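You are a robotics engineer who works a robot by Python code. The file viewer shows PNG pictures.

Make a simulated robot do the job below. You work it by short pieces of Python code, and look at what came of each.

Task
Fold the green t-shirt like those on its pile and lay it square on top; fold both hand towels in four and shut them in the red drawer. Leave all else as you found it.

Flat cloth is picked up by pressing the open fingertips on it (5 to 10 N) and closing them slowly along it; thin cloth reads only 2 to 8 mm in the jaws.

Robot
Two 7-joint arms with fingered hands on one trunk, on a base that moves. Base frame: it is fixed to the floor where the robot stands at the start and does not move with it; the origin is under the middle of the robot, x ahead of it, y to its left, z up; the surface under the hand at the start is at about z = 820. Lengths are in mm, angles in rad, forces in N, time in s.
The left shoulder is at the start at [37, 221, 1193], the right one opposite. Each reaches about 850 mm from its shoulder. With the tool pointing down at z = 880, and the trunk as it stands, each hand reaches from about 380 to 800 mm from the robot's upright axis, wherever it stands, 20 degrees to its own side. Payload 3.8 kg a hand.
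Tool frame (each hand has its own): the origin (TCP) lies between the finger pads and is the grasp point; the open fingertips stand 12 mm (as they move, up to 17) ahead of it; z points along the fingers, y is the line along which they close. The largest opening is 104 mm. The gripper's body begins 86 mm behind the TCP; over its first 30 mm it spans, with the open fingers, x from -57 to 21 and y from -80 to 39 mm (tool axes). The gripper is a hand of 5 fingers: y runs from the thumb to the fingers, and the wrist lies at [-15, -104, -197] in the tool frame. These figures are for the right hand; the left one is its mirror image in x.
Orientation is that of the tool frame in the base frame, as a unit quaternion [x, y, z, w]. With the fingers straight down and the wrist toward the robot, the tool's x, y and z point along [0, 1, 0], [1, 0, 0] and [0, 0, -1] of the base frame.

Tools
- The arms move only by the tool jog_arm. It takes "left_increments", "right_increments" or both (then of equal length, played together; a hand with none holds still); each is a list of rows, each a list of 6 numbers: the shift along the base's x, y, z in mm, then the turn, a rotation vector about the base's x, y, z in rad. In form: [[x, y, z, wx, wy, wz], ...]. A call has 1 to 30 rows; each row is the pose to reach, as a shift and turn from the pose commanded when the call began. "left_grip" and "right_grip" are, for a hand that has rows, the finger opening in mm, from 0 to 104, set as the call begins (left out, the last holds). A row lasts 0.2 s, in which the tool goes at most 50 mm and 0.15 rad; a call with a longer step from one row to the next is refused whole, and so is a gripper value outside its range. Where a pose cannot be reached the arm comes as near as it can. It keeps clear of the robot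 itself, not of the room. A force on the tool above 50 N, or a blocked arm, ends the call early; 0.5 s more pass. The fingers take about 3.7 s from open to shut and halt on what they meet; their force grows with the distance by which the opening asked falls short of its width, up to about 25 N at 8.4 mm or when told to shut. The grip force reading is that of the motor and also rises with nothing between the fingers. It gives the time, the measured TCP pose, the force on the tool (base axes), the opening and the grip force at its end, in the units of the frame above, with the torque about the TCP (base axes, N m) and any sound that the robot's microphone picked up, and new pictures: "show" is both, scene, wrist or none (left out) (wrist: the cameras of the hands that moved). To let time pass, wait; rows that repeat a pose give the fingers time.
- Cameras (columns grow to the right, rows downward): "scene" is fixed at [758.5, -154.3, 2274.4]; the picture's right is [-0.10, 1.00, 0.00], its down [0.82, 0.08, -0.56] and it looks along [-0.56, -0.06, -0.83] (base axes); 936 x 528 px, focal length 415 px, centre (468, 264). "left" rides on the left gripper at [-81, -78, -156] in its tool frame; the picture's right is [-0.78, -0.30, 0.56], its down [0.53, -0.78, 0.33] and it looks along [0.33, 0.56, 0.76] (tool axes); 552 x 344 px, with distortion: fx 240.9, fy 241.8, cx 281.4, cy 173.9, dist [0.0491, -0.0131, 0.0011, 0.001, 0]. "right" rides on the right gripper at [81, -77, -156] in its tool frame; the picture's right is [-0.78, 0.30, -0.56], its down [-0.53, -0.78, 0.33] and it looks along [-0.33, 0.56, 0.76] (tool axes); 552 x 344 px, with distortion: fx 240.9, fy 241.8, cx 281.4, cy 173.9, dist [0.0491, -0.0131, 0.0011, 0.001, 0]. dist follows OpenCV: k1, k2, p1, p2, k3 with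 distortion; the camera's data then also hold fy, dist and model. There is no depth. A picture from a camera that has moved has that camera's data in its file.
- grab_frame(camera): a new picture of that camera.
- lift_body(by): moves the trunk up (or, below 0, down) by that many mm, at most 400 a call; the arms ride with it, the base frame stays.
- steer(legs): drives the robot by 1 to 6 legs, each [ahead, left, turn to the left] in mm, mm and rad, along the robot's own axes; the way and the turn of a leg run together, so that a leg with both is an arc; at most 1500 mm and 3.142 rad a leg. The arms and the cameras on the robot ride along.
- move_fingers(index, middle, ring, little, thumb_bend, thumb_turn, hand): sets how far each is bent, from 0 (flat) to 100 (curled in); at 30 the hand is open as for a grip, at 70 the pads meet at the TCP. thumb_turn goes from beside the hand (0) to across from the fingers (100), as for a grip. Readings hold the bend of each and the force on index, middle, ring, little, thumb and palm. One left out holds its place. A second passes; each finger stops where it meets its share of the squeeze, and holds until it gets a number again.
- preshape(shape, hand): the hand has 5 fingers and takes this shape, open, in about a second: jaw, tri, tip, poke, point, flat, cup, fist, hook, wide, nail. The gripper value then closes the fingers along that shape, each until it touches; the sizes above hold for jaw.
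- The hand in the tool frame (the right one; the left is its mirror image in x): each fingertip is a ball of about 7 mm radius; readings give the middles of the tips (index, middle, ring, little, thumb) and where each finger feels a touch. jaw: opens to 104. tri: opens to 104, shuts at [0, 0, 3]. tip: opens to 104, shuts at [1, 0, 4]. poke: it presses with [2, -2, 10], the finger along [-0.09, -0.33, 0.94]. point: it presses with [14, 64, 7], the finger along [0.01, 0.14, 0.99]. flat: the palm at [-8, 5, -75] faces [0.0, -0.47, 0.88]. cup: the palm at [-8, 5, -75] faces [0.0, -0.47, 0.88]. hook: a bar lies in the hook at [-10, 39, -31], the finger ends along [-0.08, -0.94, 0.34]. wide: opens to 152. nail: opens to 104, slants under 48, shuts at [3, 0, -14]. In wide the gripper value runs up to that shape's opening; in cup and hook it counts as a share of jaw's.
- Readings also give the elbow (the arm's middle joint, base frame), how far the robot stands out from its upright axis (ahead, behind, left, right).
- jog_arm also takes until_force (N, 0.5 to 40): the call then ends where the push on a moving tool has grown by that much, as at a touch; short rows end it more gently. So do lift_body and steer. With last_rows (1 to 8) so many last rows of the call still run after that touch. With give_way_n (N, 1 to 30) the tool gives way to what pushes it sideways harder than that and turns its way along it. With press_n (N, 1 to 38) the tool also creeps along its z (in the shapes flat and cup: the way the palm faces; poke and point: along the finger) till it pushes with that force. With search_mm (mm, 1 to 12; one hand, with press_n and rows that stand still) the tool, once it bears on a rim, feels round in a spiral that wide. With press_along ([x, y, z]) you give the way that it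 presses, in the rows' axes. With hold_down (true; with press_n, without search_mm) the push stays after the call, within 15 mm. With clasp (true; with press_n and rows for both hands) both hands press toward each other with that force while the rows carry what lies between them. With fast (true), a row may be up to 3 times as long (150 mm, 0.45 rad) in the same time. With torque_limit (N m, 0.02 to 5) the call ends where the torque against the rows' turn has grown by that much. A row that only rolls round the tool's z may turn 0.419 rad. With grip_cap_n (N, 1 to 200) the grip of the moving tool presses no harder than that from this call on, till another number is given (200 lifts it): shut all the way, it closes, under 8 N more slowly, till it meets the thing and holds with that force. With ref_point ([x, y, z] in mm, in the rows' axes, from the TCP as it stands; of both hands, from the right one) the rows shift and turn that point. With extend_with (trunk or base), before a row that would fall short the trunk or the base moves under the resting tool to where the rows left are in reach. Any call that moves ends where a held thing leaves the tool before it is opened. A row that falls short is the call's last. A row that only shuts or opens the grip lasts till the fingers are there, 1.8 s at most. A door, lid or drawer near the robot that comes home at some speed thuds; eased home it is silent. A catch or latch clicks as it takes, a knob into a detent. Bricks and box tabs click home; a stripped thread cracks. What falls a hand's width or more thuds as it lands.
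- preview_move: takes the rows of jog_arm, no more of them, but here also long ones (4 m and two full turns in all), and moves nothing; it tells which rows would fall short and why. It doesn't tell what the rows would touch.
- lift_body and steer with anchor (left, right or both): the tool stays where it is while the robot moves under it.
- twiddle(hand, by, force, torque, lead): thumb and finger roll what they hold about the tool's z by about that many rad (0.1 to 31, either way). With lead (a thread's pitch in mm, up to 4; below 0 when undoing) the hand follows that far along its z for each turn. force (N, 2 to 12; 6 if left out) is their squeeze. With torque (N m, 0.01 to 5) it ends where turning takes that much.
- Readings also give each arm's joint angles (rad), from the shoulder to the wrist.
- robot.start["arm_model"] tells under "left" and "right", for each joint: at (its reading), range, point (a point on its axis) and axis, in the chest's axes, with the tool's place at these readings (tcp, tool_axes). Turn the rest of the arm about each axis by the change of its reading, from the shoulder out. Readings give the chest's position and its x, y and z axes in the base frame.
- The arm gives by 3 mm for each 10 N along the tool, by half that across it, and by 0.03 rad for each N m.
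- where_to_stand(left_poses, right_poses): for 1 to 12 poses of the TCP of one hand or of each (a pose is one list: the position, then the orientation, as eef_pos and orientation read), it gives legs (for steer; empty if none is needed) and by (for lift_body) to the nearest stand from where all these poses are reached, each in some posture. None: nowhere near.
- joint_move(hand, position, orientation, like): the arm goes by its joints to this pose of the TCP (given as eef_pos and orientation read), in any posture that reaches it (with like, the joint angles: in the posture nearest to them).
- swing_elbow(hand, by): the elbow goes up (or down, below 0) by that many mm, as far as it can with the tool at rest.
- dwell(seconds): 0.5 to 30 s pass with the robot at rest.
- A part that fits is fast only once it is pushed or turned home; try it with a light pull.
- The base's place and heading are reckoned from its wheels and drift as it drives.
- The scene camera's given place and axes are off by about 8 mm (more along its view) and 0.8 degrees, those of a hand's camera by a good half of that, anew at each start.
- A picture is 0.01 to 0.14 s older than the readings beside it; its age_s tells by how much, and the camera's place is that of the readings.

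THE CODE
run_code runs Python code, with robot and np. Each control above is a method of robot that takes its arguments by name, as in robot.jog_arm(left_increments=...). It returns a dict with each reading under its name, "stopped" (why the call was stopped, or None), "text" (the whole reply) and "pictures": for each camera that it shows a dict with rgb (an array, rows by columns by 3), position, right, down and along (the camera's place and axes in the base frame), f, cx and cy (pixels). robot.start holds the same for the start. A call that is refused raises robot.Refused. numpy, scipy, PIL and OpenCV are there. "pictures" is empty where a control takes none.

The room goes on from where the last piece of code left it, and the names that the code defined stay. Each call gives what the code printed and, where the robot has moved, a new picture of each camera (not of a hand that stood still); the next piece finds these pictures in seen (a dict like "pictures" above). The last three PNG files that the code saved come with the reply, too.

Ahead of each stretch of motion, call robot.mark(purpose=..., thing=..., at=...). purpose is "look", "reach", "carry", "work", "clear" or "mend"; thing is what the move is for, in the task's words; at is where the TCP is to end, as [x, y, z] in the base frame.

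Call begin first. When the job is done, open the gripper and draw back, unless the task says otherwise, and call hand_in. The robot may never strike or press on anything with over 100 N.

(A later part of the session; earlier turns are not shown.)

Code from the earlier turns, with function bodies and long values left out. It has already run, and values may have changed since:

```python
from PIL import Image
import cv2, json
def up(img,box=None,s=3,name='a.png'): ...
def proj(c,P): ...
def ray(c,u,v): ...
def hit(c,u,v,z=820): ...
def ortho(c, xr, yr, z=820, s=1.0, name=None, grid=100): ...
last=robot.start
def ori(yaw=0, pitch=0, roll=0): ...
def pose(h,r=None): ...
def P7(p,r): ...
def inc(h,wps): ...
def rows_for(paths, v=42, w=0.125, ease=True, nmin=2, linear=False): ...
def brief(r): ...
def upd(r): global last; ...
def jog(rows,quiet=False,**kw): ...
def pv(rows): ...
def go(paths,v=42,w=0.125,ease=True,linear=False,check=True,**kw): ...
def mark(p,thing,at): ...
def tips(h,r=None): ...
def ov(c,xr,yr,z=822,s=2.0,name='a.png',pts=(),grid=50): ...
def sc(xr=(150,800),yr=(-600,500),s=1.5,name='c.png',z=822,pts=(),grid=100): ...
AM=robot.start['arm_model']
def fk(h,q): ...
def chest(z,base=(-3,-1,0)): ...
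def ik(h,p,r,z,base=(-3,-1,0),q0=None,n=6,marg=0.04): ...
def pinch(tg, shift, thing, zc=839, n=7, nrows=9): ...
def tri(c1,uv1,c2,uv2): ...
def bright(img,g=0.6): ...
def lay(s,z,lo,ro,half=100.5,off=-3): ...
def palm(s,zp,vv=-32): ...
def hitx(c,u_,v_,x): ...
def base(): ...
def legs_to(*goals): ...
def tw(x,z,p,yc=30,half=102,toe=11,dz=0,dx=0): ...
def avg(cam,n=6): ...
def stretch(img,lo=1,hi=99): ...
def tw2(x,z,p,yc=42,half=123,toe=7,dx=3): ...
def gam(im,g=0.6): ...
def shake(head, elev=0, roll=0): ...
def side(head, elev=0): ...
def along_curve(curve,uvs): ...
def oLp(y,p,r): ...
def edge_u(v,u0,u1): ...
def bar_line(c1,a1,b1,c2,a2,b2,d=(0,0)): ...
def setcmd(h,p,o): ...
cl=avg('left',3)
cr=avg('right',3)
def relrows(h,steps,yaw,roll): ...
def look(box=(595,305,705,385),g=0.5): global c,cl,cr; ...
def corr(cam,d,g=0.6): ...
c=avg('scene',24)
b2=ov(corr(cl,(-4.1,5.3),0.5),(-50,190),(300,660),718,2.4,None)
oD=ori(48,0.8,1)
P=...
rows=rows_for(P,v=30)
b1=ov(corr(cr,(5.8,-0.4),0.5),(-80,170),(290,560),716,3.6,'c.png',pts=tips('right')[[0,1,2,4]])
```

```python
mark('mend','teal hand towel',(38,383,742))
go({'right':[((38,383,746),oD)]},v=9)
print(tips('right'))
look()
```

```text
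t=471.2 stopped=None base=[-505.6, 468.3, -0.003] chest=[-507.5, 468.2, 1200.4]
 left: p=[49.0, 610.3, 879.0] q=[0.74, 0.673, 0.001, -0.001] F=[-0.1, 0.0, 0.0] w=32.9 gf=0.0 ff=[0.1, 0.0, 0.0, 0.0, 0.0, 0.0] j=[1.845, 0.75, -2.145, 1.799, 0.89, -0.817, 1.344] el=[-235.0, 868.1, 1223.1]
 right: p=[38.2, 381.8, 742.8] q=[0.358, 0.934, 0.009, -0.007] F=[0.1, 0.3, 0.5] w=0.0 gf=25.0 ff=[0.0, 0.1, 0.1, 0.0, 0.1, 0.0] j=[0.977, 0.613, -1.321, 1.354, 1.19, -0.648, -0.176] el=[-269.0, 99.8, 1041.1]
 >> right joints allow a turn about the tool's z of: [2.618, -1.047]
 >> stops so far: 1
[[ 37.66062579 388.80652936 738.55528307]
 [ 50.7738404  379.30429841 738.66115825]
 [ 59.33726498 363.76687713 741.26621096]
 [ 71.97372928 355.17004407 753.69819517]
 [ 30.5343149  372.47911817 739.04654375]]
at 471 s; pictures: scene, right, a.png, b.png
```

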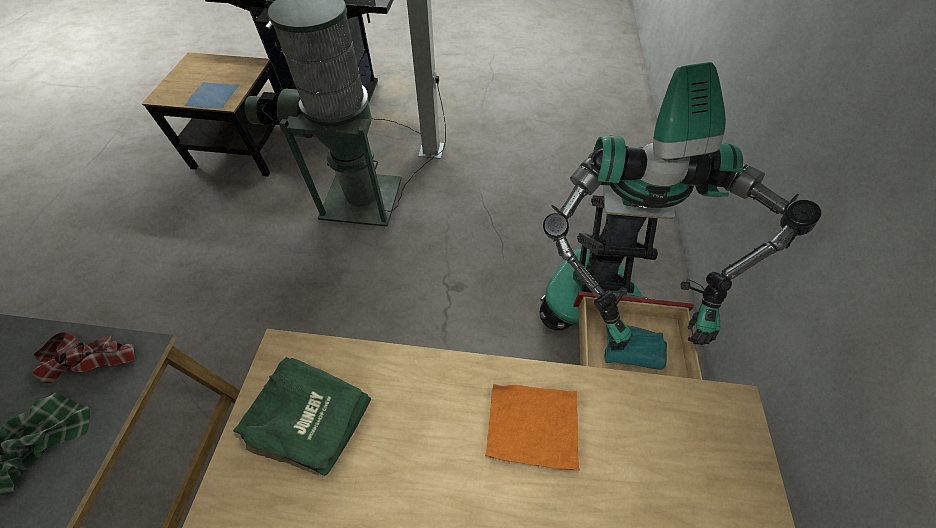

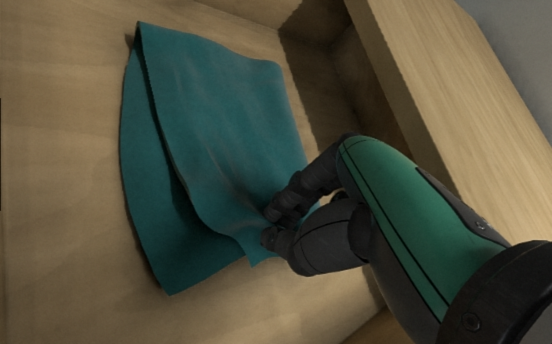

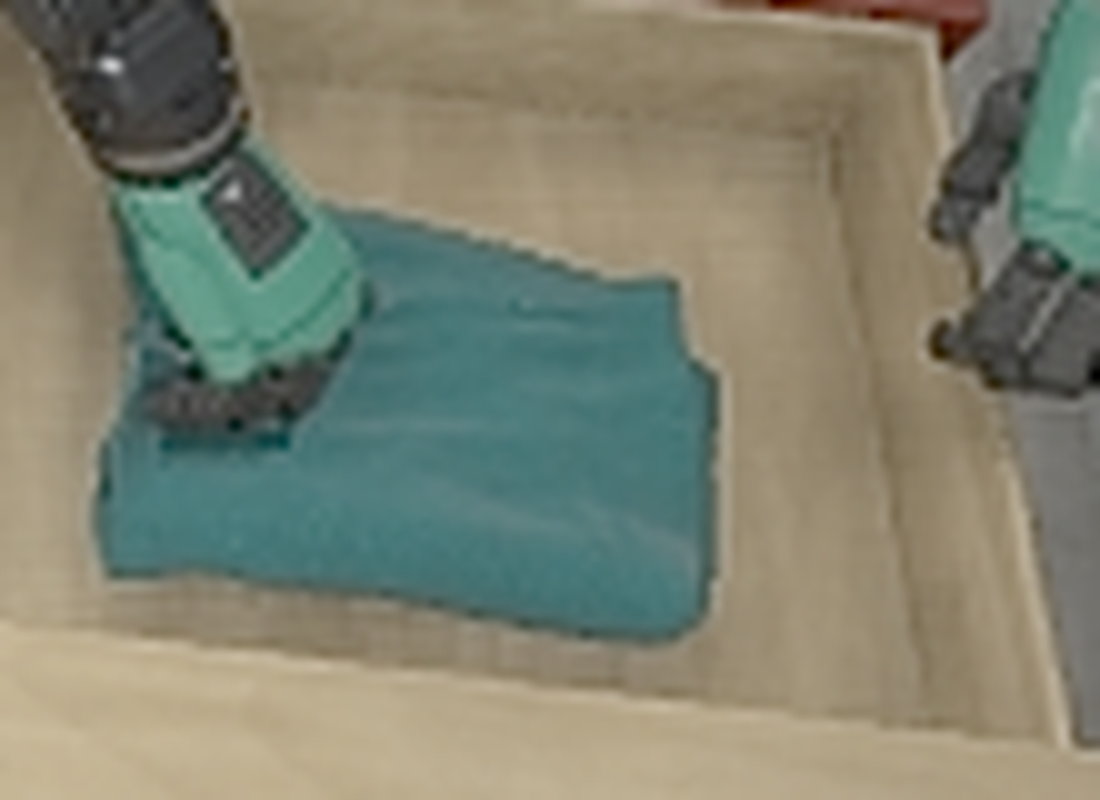

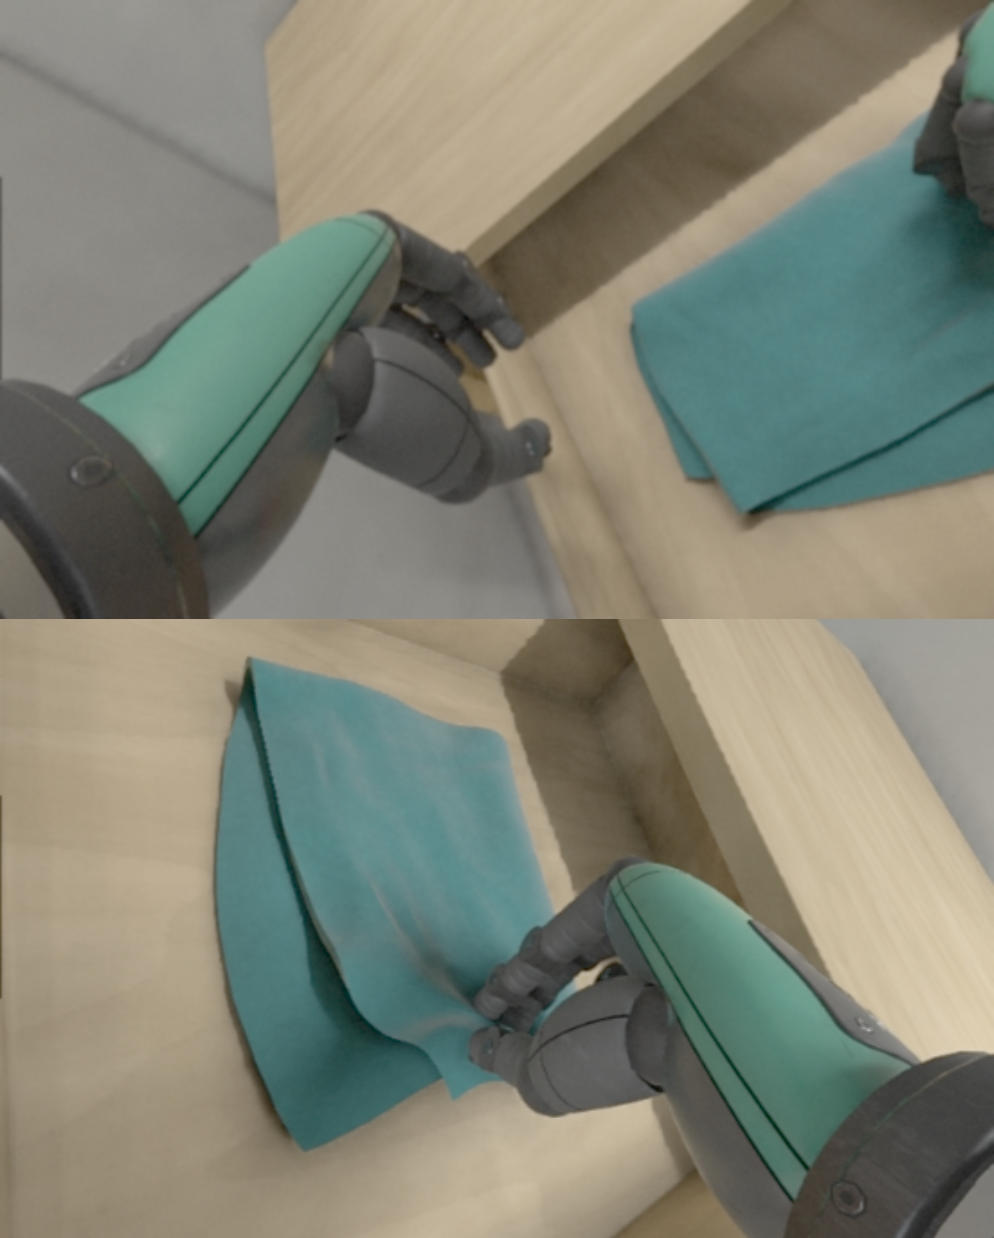

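```python
def hR(u,v,z): return hit(cr,u/1.8+5.8,(v-619)/1.8-0.4,z).round()
def hL(u,v,z): return hit(cl,u/1.8-4.1,v/1.8+5.3,z).round()
print('L2 corner',hR(305,1150,704),hR(305,1150,712),'L1 corner',hR(455,1100,725),hR(455,1100,735),'fold end',hR(248,657,722))
print('L2 hem',hR(215,880,704),hR(235,1020,704),'L2 side',hR(440,1080,712))
print('left cam: top corner',hL(750,512,718),'bottom corner',hL(688,479,704))
a=ov(corr(c,(4.3,2.4)),(-100,190),(300,660),712,2.8,'a.png')
b1=ov(corr(cr,(5.8,-0.4),0.5),(-80,170),(290,620),708,3.0,'c.png',pts=tips('right')[[0,1,2,4]])
```

```text
L2 corner [-36. 357. 704.] [-37. 358. 712.] L1 corner [ 19. 354. 725.] [ 14. 355. 735.] fold end [-18. 576. 722.]
L2 hem [-47. 471. 704.] [-50. 411. 704.] L2 side [ 21. 363. 712.]
left cam: top corner [-22. 581. 718.] bottom corner [ 11. 604. 704.]
at 471 s; pictures: a.png, c.png
```

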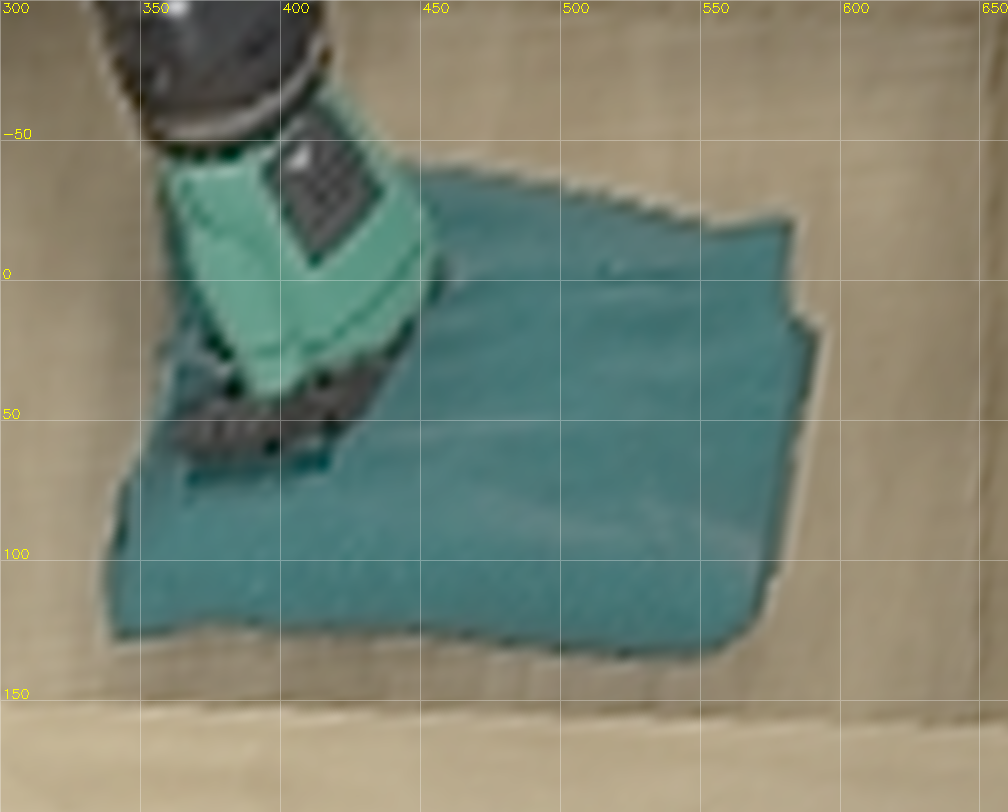

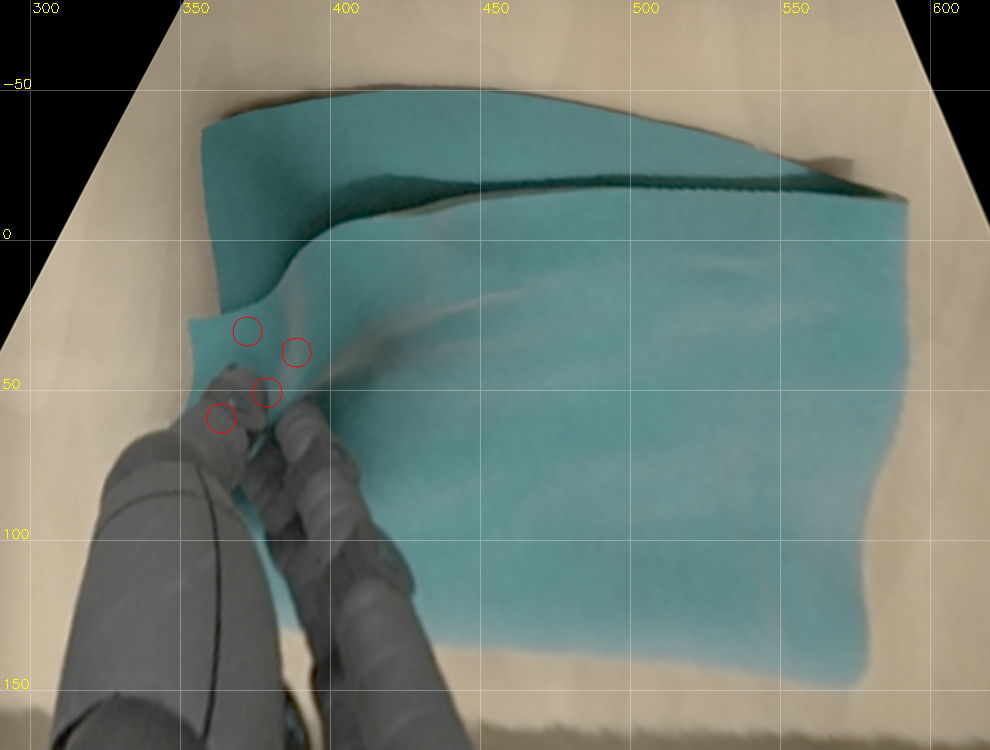

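```python
mark('mend','teal hand towel',(3,389,732))
go({'right':[((15,386,742),oD),((3,389,733),oD)]},v=7)
look()
a=ov(corr(c,(4.3,2.4)),(-100,190),(300,660),712,2.8,'a.png')
b1=ov(corr(cr,(5.8,-0.4),0.5),(-80,170),(290,620),708,3.0,'c.png',pts=tips('right')[[0,1,2,4]])
```

```text
t=473.3 stopped=None base=[-505.6, 468.3, -0.003] chest=[-507.5, 468.3, 1200.4]
 left: p=[49.0, 610.3, 878.8] q=[0.74, 0.673, 0.001, -0.001] F=[-0.1, -0.2, 0.1] w=32.9 gf=0.1 ff=[0.0, 0.0, 0.0, 0.0, 0.0, 0.1] j=[1.843, 0.749, -2.145, 1.799, 0.89, -0.817, 1.344] el=[-235.0, 868.1, 1223.1]
 right: p=[2.7, 388.9, 733.5] q=[0.357, 0.934, 0.009, -0.007] F=[0.3, 0.1, 0.4] w=0.0 gf=25.0 ff=[0.0, 0.0, 0.0, 0.1, 0.1, 0.0] j=[0.918, 0.67, -1.332, 1.491, 1.056, -0.634, -0.038] el=[-284.8, 86.1, 1035.0]
 >> right joints allow a turn about the tool's z of: [2.793, -1.396]
 >> stops so far: 1
at 473 s; pictures: scene, right, b.png, a.png, c.png
```

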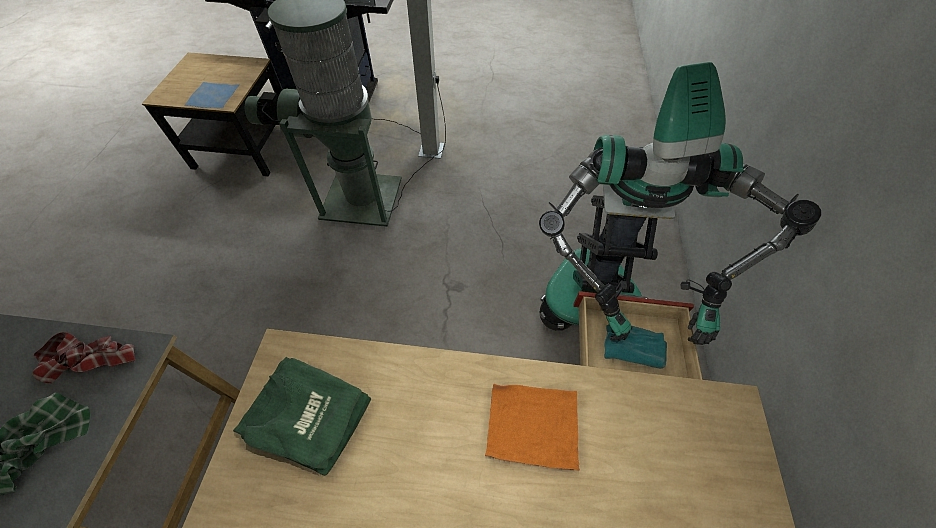

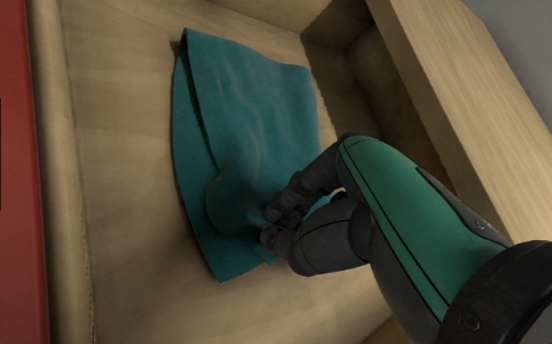

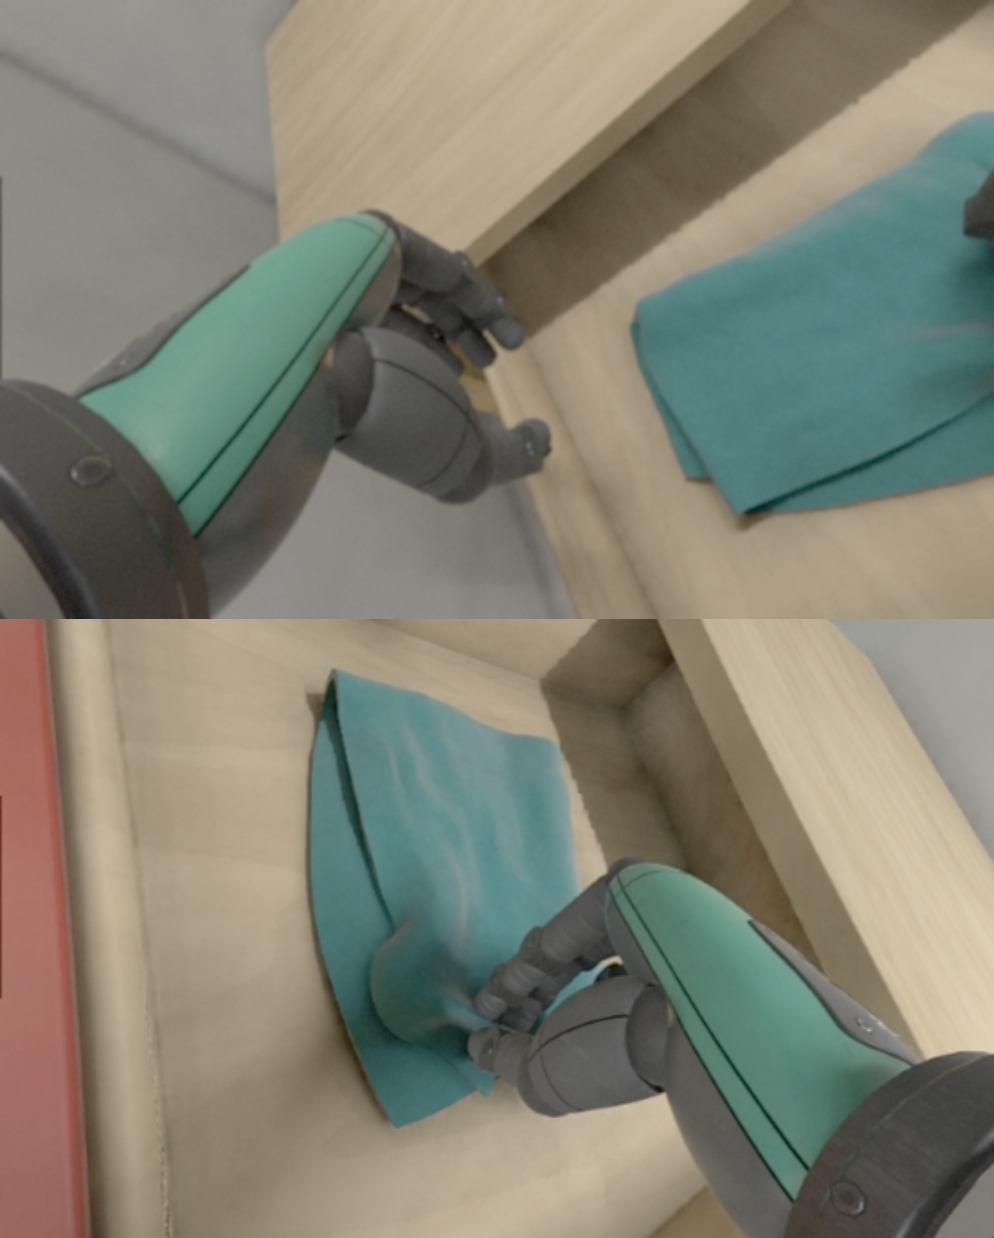

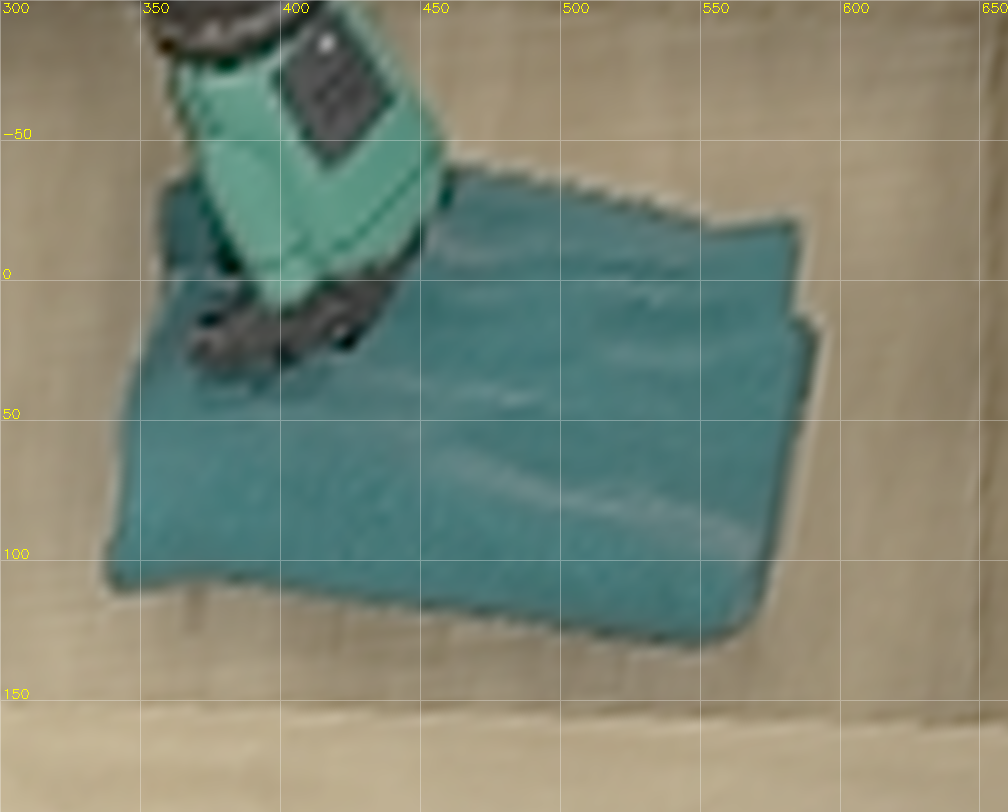

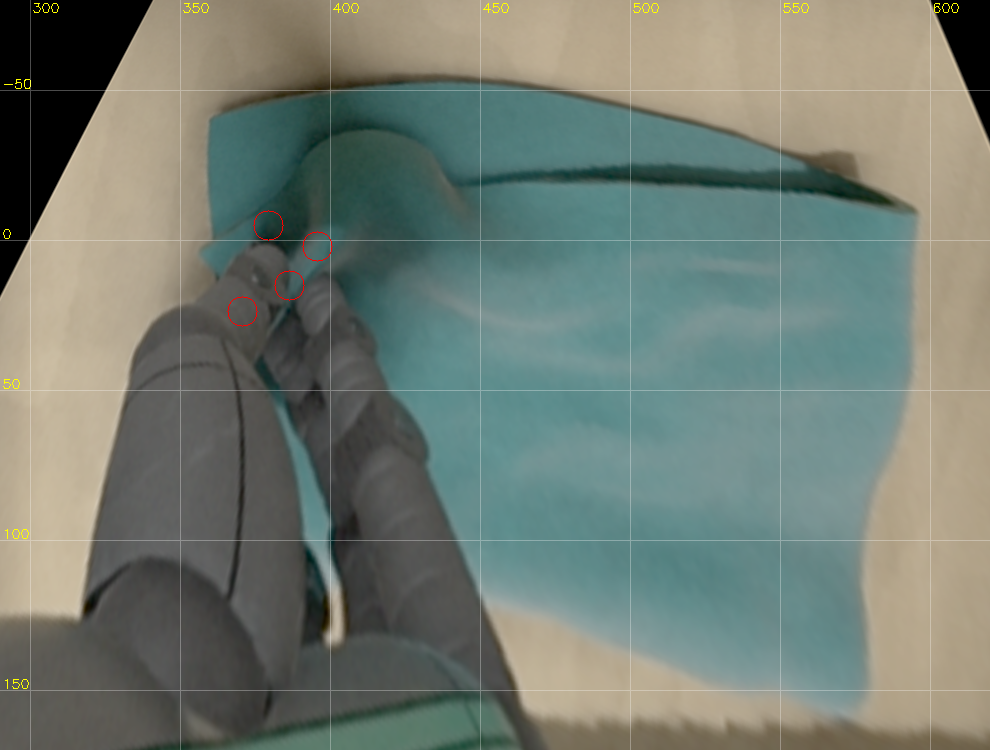

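```python
go({'right':[((-3,377,742),oD)]},v=6,quiet=True)
mark('clear','teal hand towel',(-10,368,800))
p,_=pose('right')
rows={'right':inc('right',[(p+d,oD) for d in ([0,0,-1],[-1,-1,-1],[-2,-2,0],[-3,-4,3],[-4,-6,12],[-5,-8,32],[-6,-9,52],[-6,-9,60])])}
r=jog(rows,right_grip=30)
look()
a=ov(corr(c,(4.3,2.4)),(-100,190),(300,660),712,2.8,'a.png')
b1=ov(corr(cr,(5.8,-0.4),0.5),(-80,170),(290,620),712,3.0,'c.png')
```

```text
t=476.6 stopped=None base=[-505.6, 468.3, -0.003] chest=[-507.2, 468.2, 1199.3]
 left: p=[49.1, 610.2, 878.8] q=[0.74, 0.673, 0.001, -0.001] F=[-0.2, 0.0, 0.2] w=32.9 gf=0.1 ff=[0.0, 0.0, 0.0, 0.0, 0.0, 0.0] j=[1.847, 0.75, -2.143, 1.801, 0.892, -0.819, 1.342] el=[-235.1, 868.0, 1222.0]
 right: p=[-8.6, 368.2, 801.2] q=[0.362, 0.932, 0.012, -0.003] F=[0.2, 0.3, 0.3] w=31.1 gf=0.1 ff=[0.1, 0.0, 0.0, 0.0, 0.1, 0.0] j=[0.986, 0.833, -1.302, 1.728, 1.073, -0.733, 0.052] el=[-296.9, 48.2, 1065.9]
 >> right joints allow a turn about the tool's z of: [2.094, -2.793]
 >> stops so far: 1
at 477 s; pictures: scene, right, b.png, a.png, c.png
```

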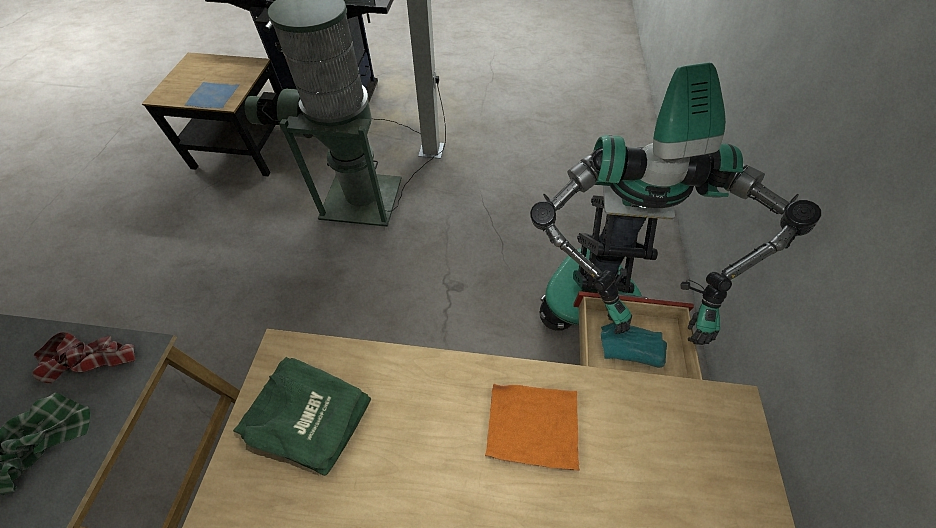

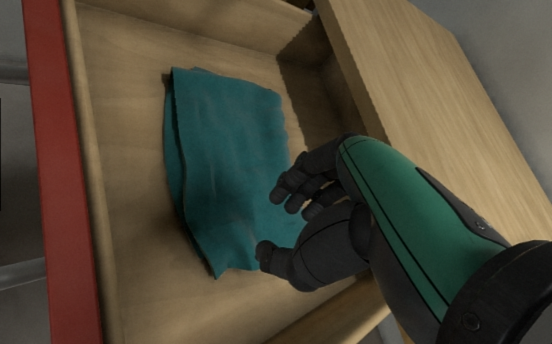

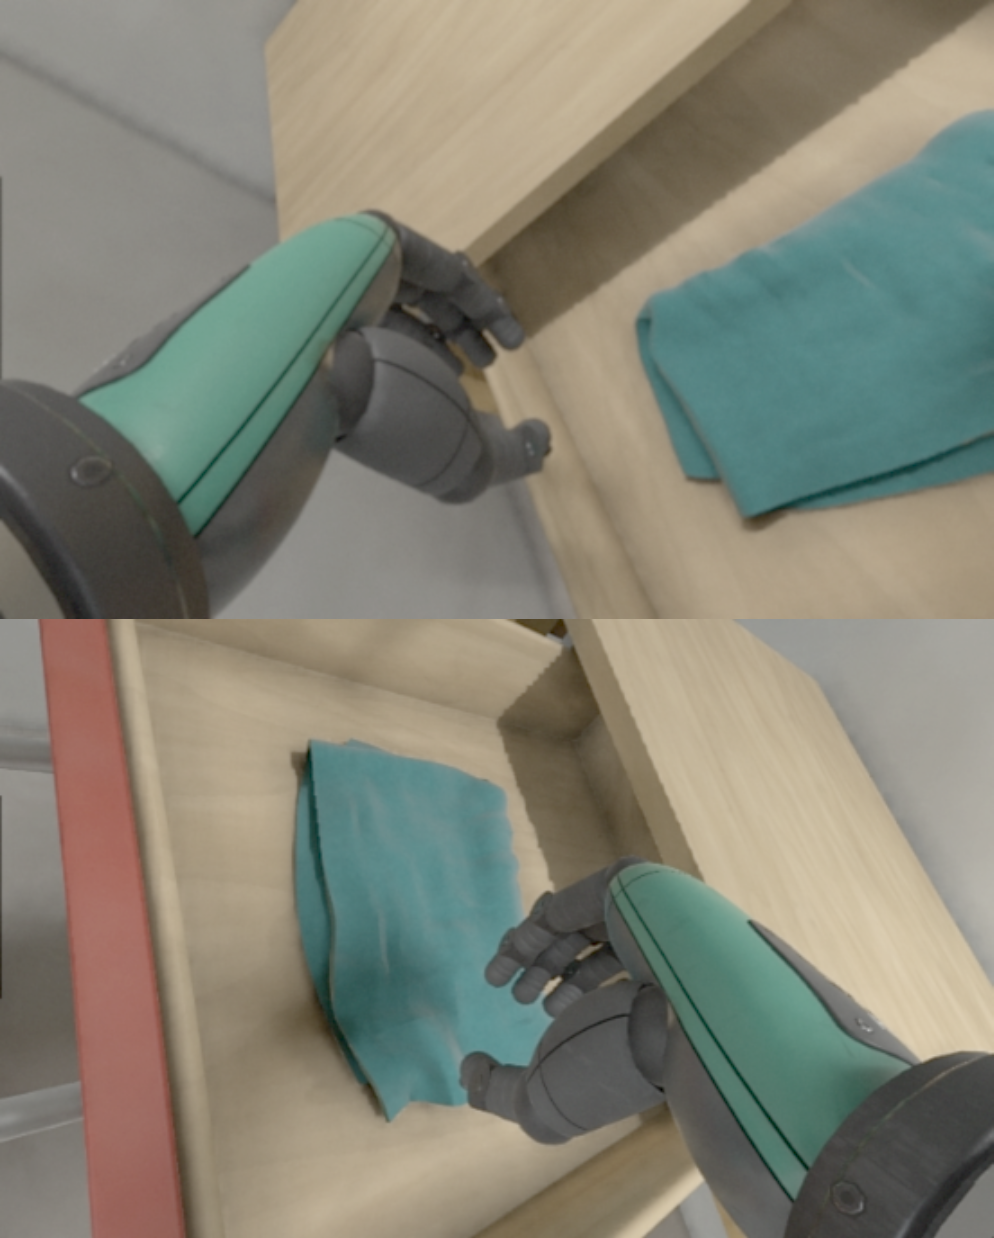

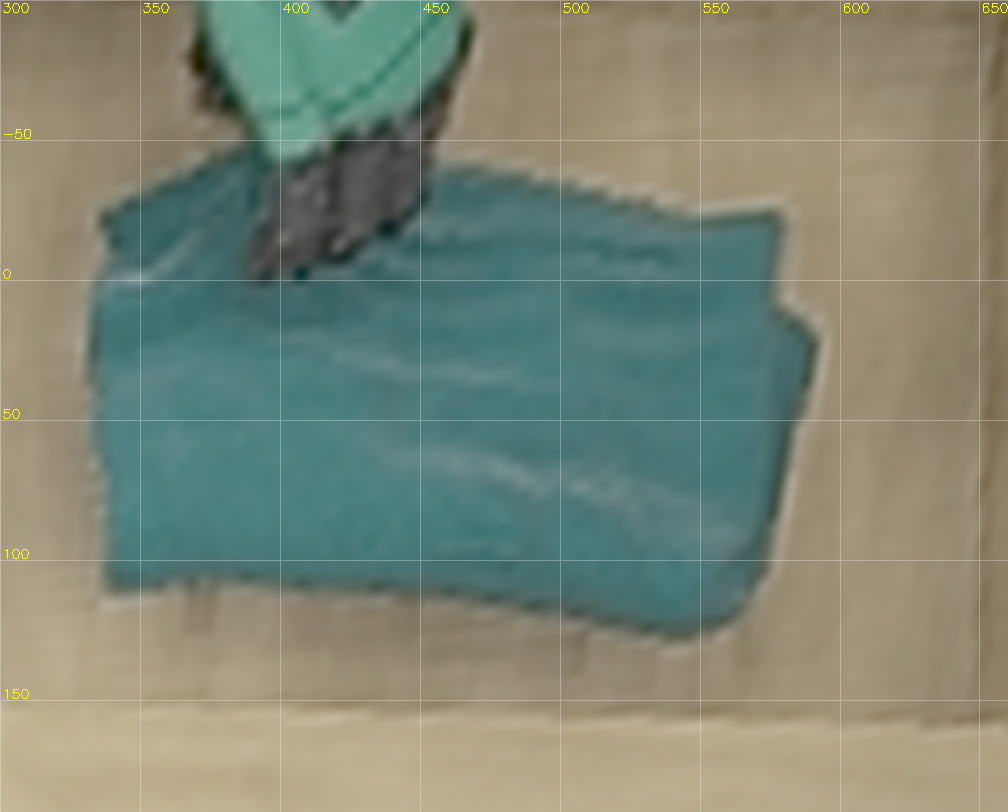

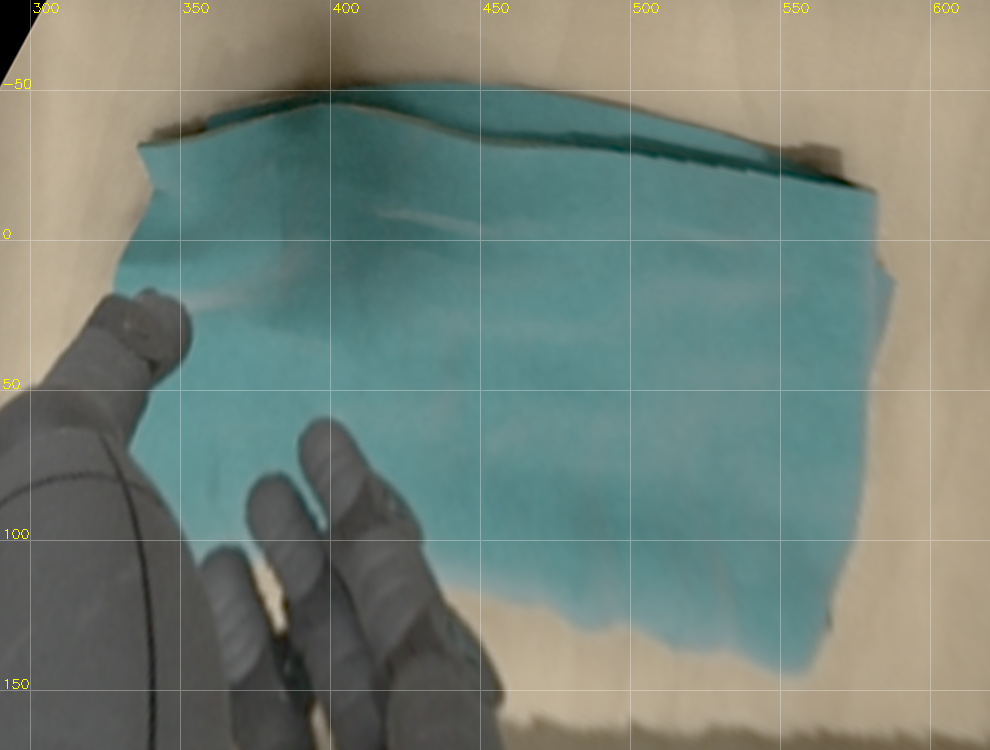

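```python
cl=avg('left',8); cr=avg('right',8)
print(cl['position'],cr['position'])
Image.fromarray(cv2.resize(gam(cr['rgb'],0.5),None,fx=2.4,fy=2.4,interpolation=cv2.INTER_CUBIC).astype(np.uint8)).save('a.png')
Image.fromarray(cv2.resize(gam(cl['rgb'],0.5),None,fx=2.4,fy=2.4,interpolation=cv2.INTER_CUBIC).astype(np.uint8)).save('b.png')
up(gam(c['rgb'],0.6),(570,285,715,390),8,'c.png')
```

```text
[ -35.3  536.2 1034.5] [-120.5  362.7  956.9]
at 477 s; pictures: a.png, b.png, c.png
```

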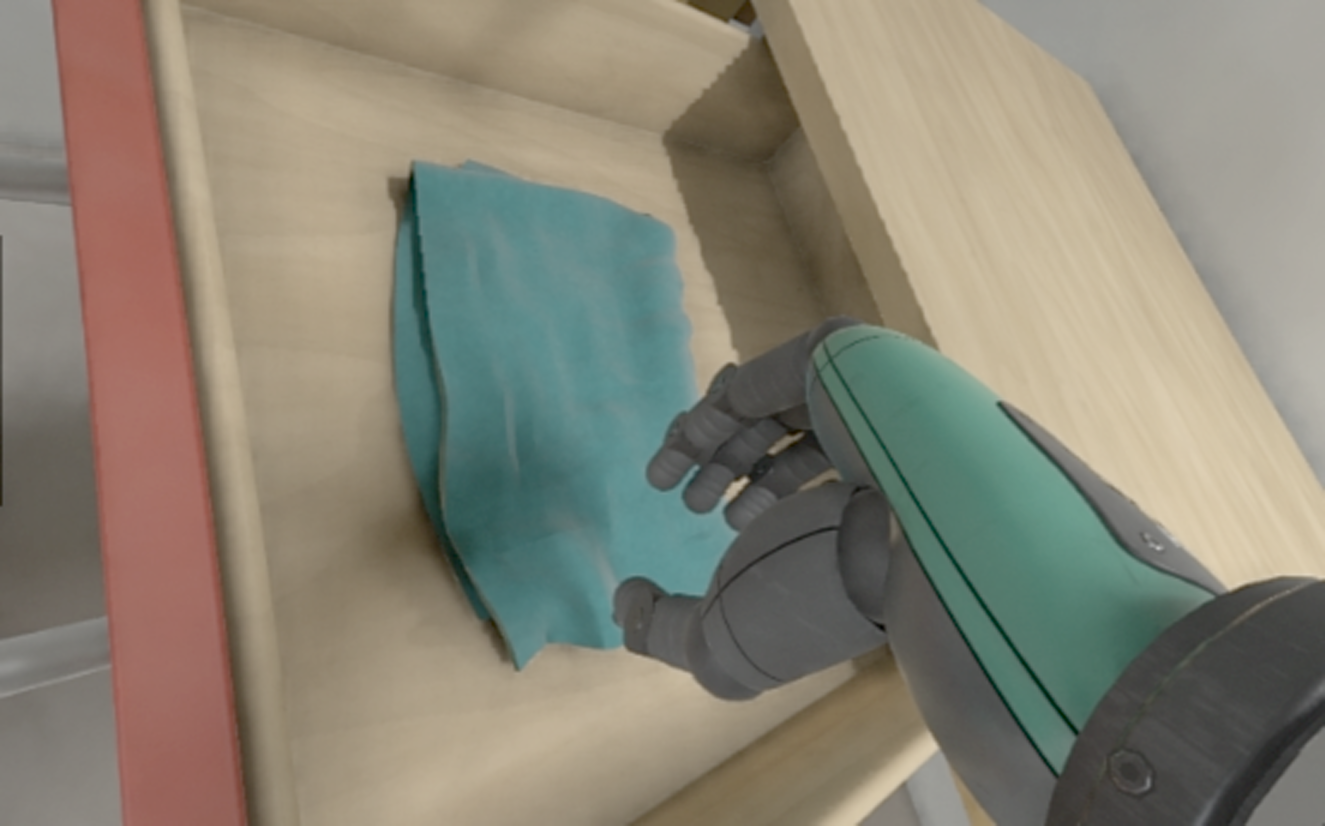

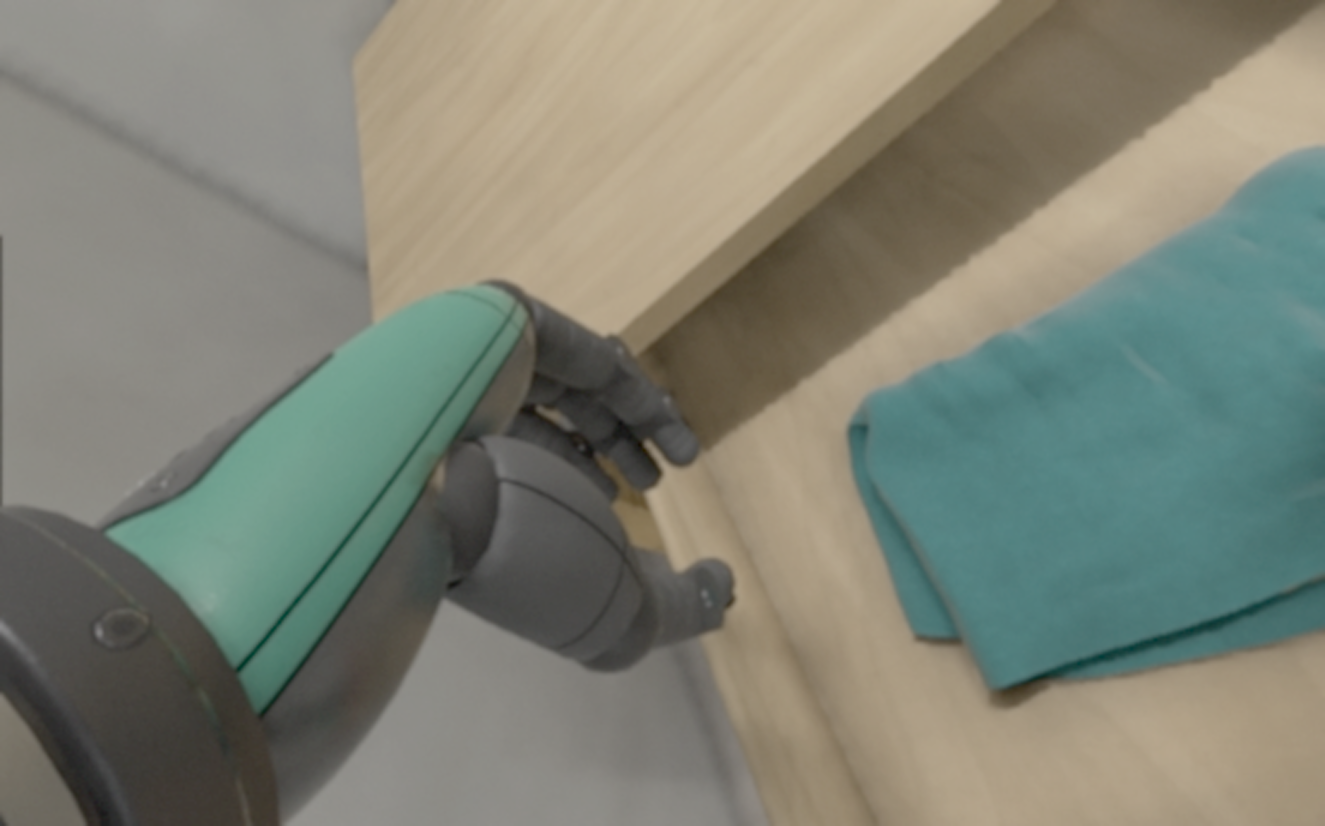

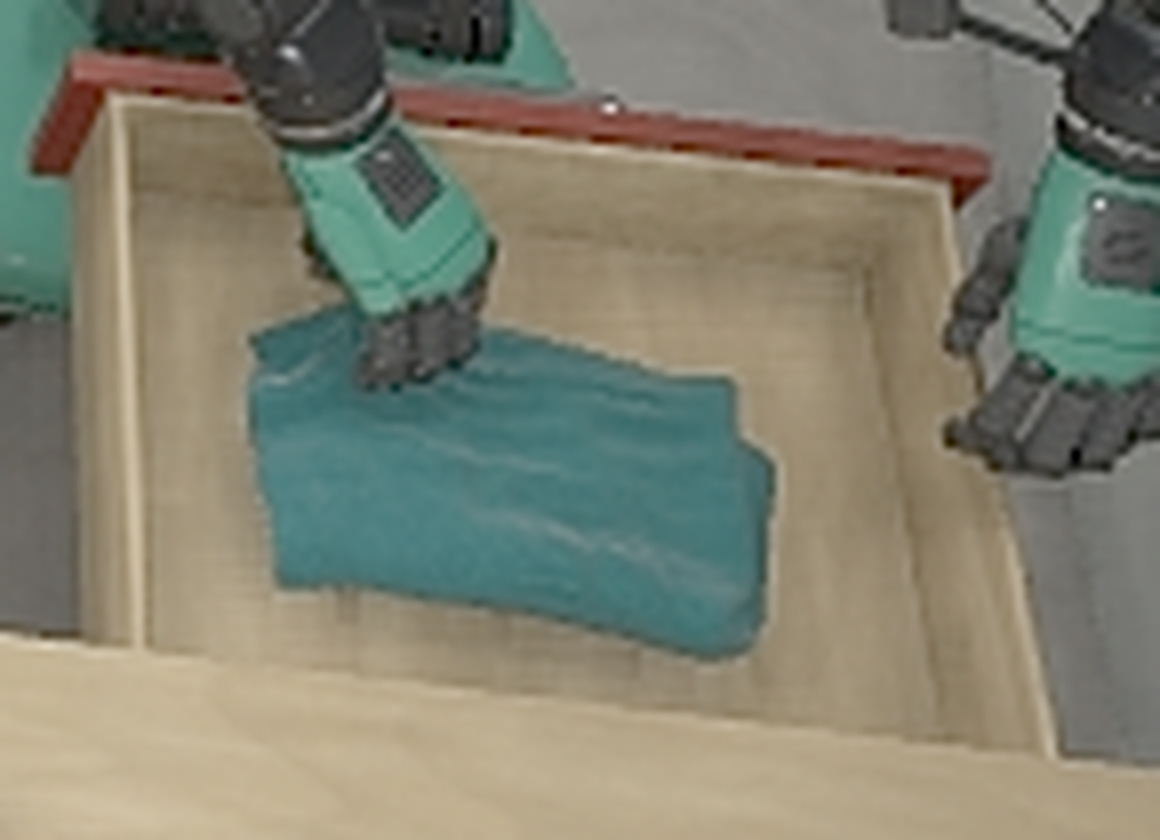

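```python
cR=corr(cr,(5.8,-0.4)); cL=corr(cl,(-4.1,5.3)); cS=corr(c,(4.3,2.4))
r_=lambda u,v:((u+0.5)/2.4-0.5,(v+0.5)/2.4-0.5)
s_=lambda u,v:(570+(u+0.5)/8-0.5,285+(v+0.5)/8-0.5)
def hity(cam,u,v,y):
    d=ray(cam,u,v); p=np.array(cam['position']); return (p+d*(y-p[1])/d[1]).round()
print('floor/left wall',hit(cR,*r_(400,62),700).round(),hit(cR,*r_(665,133),700).round(),'back corner',hit(cR,*r_(768,163),700).round(),'front corner',hit(cR,*r_(190,15),700).round())
print('L: floor/left wall',hit(cL,*r_(850,780),700).round(),'S:',hit(cS,*s_(865,268),700).round(),hit(cS,*s_(935,725),700).round())
for y in (655,662,670): print(y,'rim',hity(cR,*r_(745,45),y),hity(cR,*r_(660,2),y),'S rim',hity(cS,*s_(1040,740),y),hity(cS,*s_(938,190),y))
print('table top edge',hit(cR,*r_(835,105),820).round(),hit(cR,*r_(935,340),820).round())
for x in (195,200,205): print('underside',hitx(cR,*r_(800,120),x),hitx(cR,*r_(880,315),x))
print('top fold-end corner',tri(cR,r_(414,162),cL,r_(997,688)),tri(cS,s_(733,380),cL,r_(997,688)))
print('bottom corner',tri(cR,r_(468,161),cL,r_(917,638)))
print('fold corner',tri(cR,r_(668,228),cL,r_(875,392)),tri(cS,s_(715,655),cL,r_(875,392)))
print('front wall top',hit(cR,*r_(185,200),770).round(),hit(cR,*r_(215,200),700).round(), hit(cS,*s_(600,238),700).round())
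```

```text
floor/left wall [ -2. 658. 700.] [187. 653. 700.] back corner [303. 645. 700.] front corner [-92. 655. 700.]
L: floor/left wall [-27. 672. 700.] S: [-103.  662.  700.] [144. 650. 700.]
655 rim [200. 655. 780.] [123. 655. 784.] S rim [178. 655. 781.] [-96. 655. 800.]
662 rim [208. 662. 775.] [129. 662. 780.] S rim [173. 662. 768.] [-103.  662.  787.]
670 rim [217. 670. 771.] [136. 670. 775.] S rim [167. 670. 753.] [-112.  670.  773.]
table top edge [193. 567. 820.] [185. 417. 820.]
underside [195. 579. 797.] [195. 446. 794.]
underside [200. 582. 794.] [200. 447. 791.]
underside [205. 585. 792.] [205. 448. 788.]
top fold-end corner (array([-19., 582., 713.]), 7.0) (array([-24., 581., 711.]), 7.0)
bottom corner (array([ 17., 603., 698.]), 10.4)
fold corner (array([123., 544., 729.]), 0.8) (array([127., 543., 719.]), 3.5)
front wall top [-111.  503.  770.] [-98. 557. 700.] [-107.  527.  700.]
at 477 s; pictures: none, as the robot has not moved
```

```python
c=avg('scene',24); cS=corr(c,(4.3,2.4),0.9)
ov(cS,(240,590),(-150,240),826,2.6,'a.png')
print(np.round(AM['left']['range'],2).tolist()); print(np.round(AM['right']['range'],2).tolist())
print([l for l in last['text'].split('\n') if 'stands out' in l])
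qL=last['left_joint angles']; qR=last['right_joint angles']
for b in [(-60,-380,0.785),(-40,-350,0.785),(-20,-400,0.9),(0,-430,1.0),(-80,-300,0.65)]:
    print(b)
    for z in (835,980):
        print('  ',z,'L',ik('left',(313,30,z),ori(81,0.4,-2),1200,b,q0=qL,n=3),'R',ik('right',(510,30,z),ori(99,0.8,2),1200,b,q0=qR,n=3))
```

```text
[[-1.15, 2.97], [-0.4, 2.57], [-2.57, 2.57], [0.03, 2.51], [-2.86, 2.86], [-2.01, 2.01], [-3.0, 3.0]]
[[-1.15, 2.97], [-0.4, 2.57], [-2.57, 2.57], [0.03, 2.51], [-2.86, 2.86], [-2.01, 2.01], [-3.0, 3.0]]
['stands out: [610.0, 350.0, 480.0, 490.0]']
(-60, -380, 0.785)
   835 L (np.float64(0.0), array([ 1.24,  0.27, -1.51,  1.43,  0.53, -1.59,  1.84]), array([ -36.,   25., 1079.])) R (np.float64(5.9), array([ 1.36,  0.08, -1.27,  0.19,  1.86, -0.95, -1.09]), array([ 321., -306., 1118.]))
   980 L (np.float64(0.0), array([ 1.63,  0.32, -1.59,  1.57,  0.9 , -1.71,  1.86]), array([ -31.,   51., 1186.])) R (np.float64(0.0), array([ 1.45,  0.26, -1.  ,  0.61,  1.48, -1.2 , -0.73]), array([ 362., -343., 1152.]))
(-40, -350, 0.785)
   835 L (np.float64(0.0), array([ 1.16,  0.29, -1.47,  1.56,  0.46, -1.69,  1.87]), array([ -28.,   53., 1061.])) R (np.float64(0.0), array([ 1.19,  0.36, -1.07,  0.77,  1.51, -0.97, -0.78]), array([ 382., -352., 1080.]))
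   980 L (np.float64(0.0), array([ 1.62,  0.34, -1.58,  1.7 ,  0.91, -1.78,  1.94]), array([ -15.,   84., 1183.])) R (np.float64(0.0), array([ 1.31,  0.43, -0.91,  0.99,  1.39, -1.24, -0.56]), array([ 402., -362., 1119.]))
(-20, -400, 0.9)
   835 L (np.float64(0.0), array([ 1.03,  0.23, -1.27,  1.47,  0.29, -1.63,  1.61]), array([ -50.,  -21., 1031.])) R (np.float64(0.0), array([ 1.16,  0.39, -0.99,  0.79,  1.42, -0.95, -0.68]), array([ 404., -365., 1075.]))
   980 L (np.float64(0.0), array([ 1.69,  0.31, -1.65,  1.61,  0.95, -1.63,  1.83]), array([ -37.,   30., 1200.])) R (np.float64(0.0), array([ 1.3 ,  0.47, -0.9 ,  1.01,  1.35, -1.21, -0.47]), array([ 427., -373., 1119.]))
(0, -430, 1.0)
   835 L (np.float64(0.0), array([ 1.24,  0.22, -1.52,  1.4 ,  0.51, -1.48,  1.69]), array([ -49.,  -36., 1078.])) R (np.float64(0.0), array([ 1.12,  0.49, -0.99,  0.9 ,  1.38, -0.92, -0.56]), array([ 434., -378., 1071.]))
   980 L (np.float64(0.0), array([ 1.72,  0.26, -1.7 ,  1.54,  0.98, -1.53,  1.76]), array([ -47.,  -10., 1210.])) R (np.float64(0.0), array([ 1.27,  0.56, -0.89,  1.09,  1.32, -1.2 , -0.38]), array([ 455., -382., 1114.]))
(-80, -300, 0.65)
   835 L (np.float64(0.0), array([ 0.97,  0.22, -1.23,  1.54,  0.24, -1.83,  1.81]), array([ -23.,   68., 1017.])) R (np.float64(0.0), array([ 1.27,  0.06, -0.63,  0.29,  1.22, -1.11, -1.15]), array([ 307., -283., 1106.]))
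   980 L (np.float64(0.0), array([ 1.65,  0.31, -1.62,  1.68,  0.97, -1.83,  2.08]), array([   9.,  122., 1192.])) R (np.float64(0.0), array([ 1.42,  0.3 , -1.  ,  0.74,  1.52, -1.25, -0.78]), array([ 346., -331., 1143.]))
at 477 s; pictures: a.png
```

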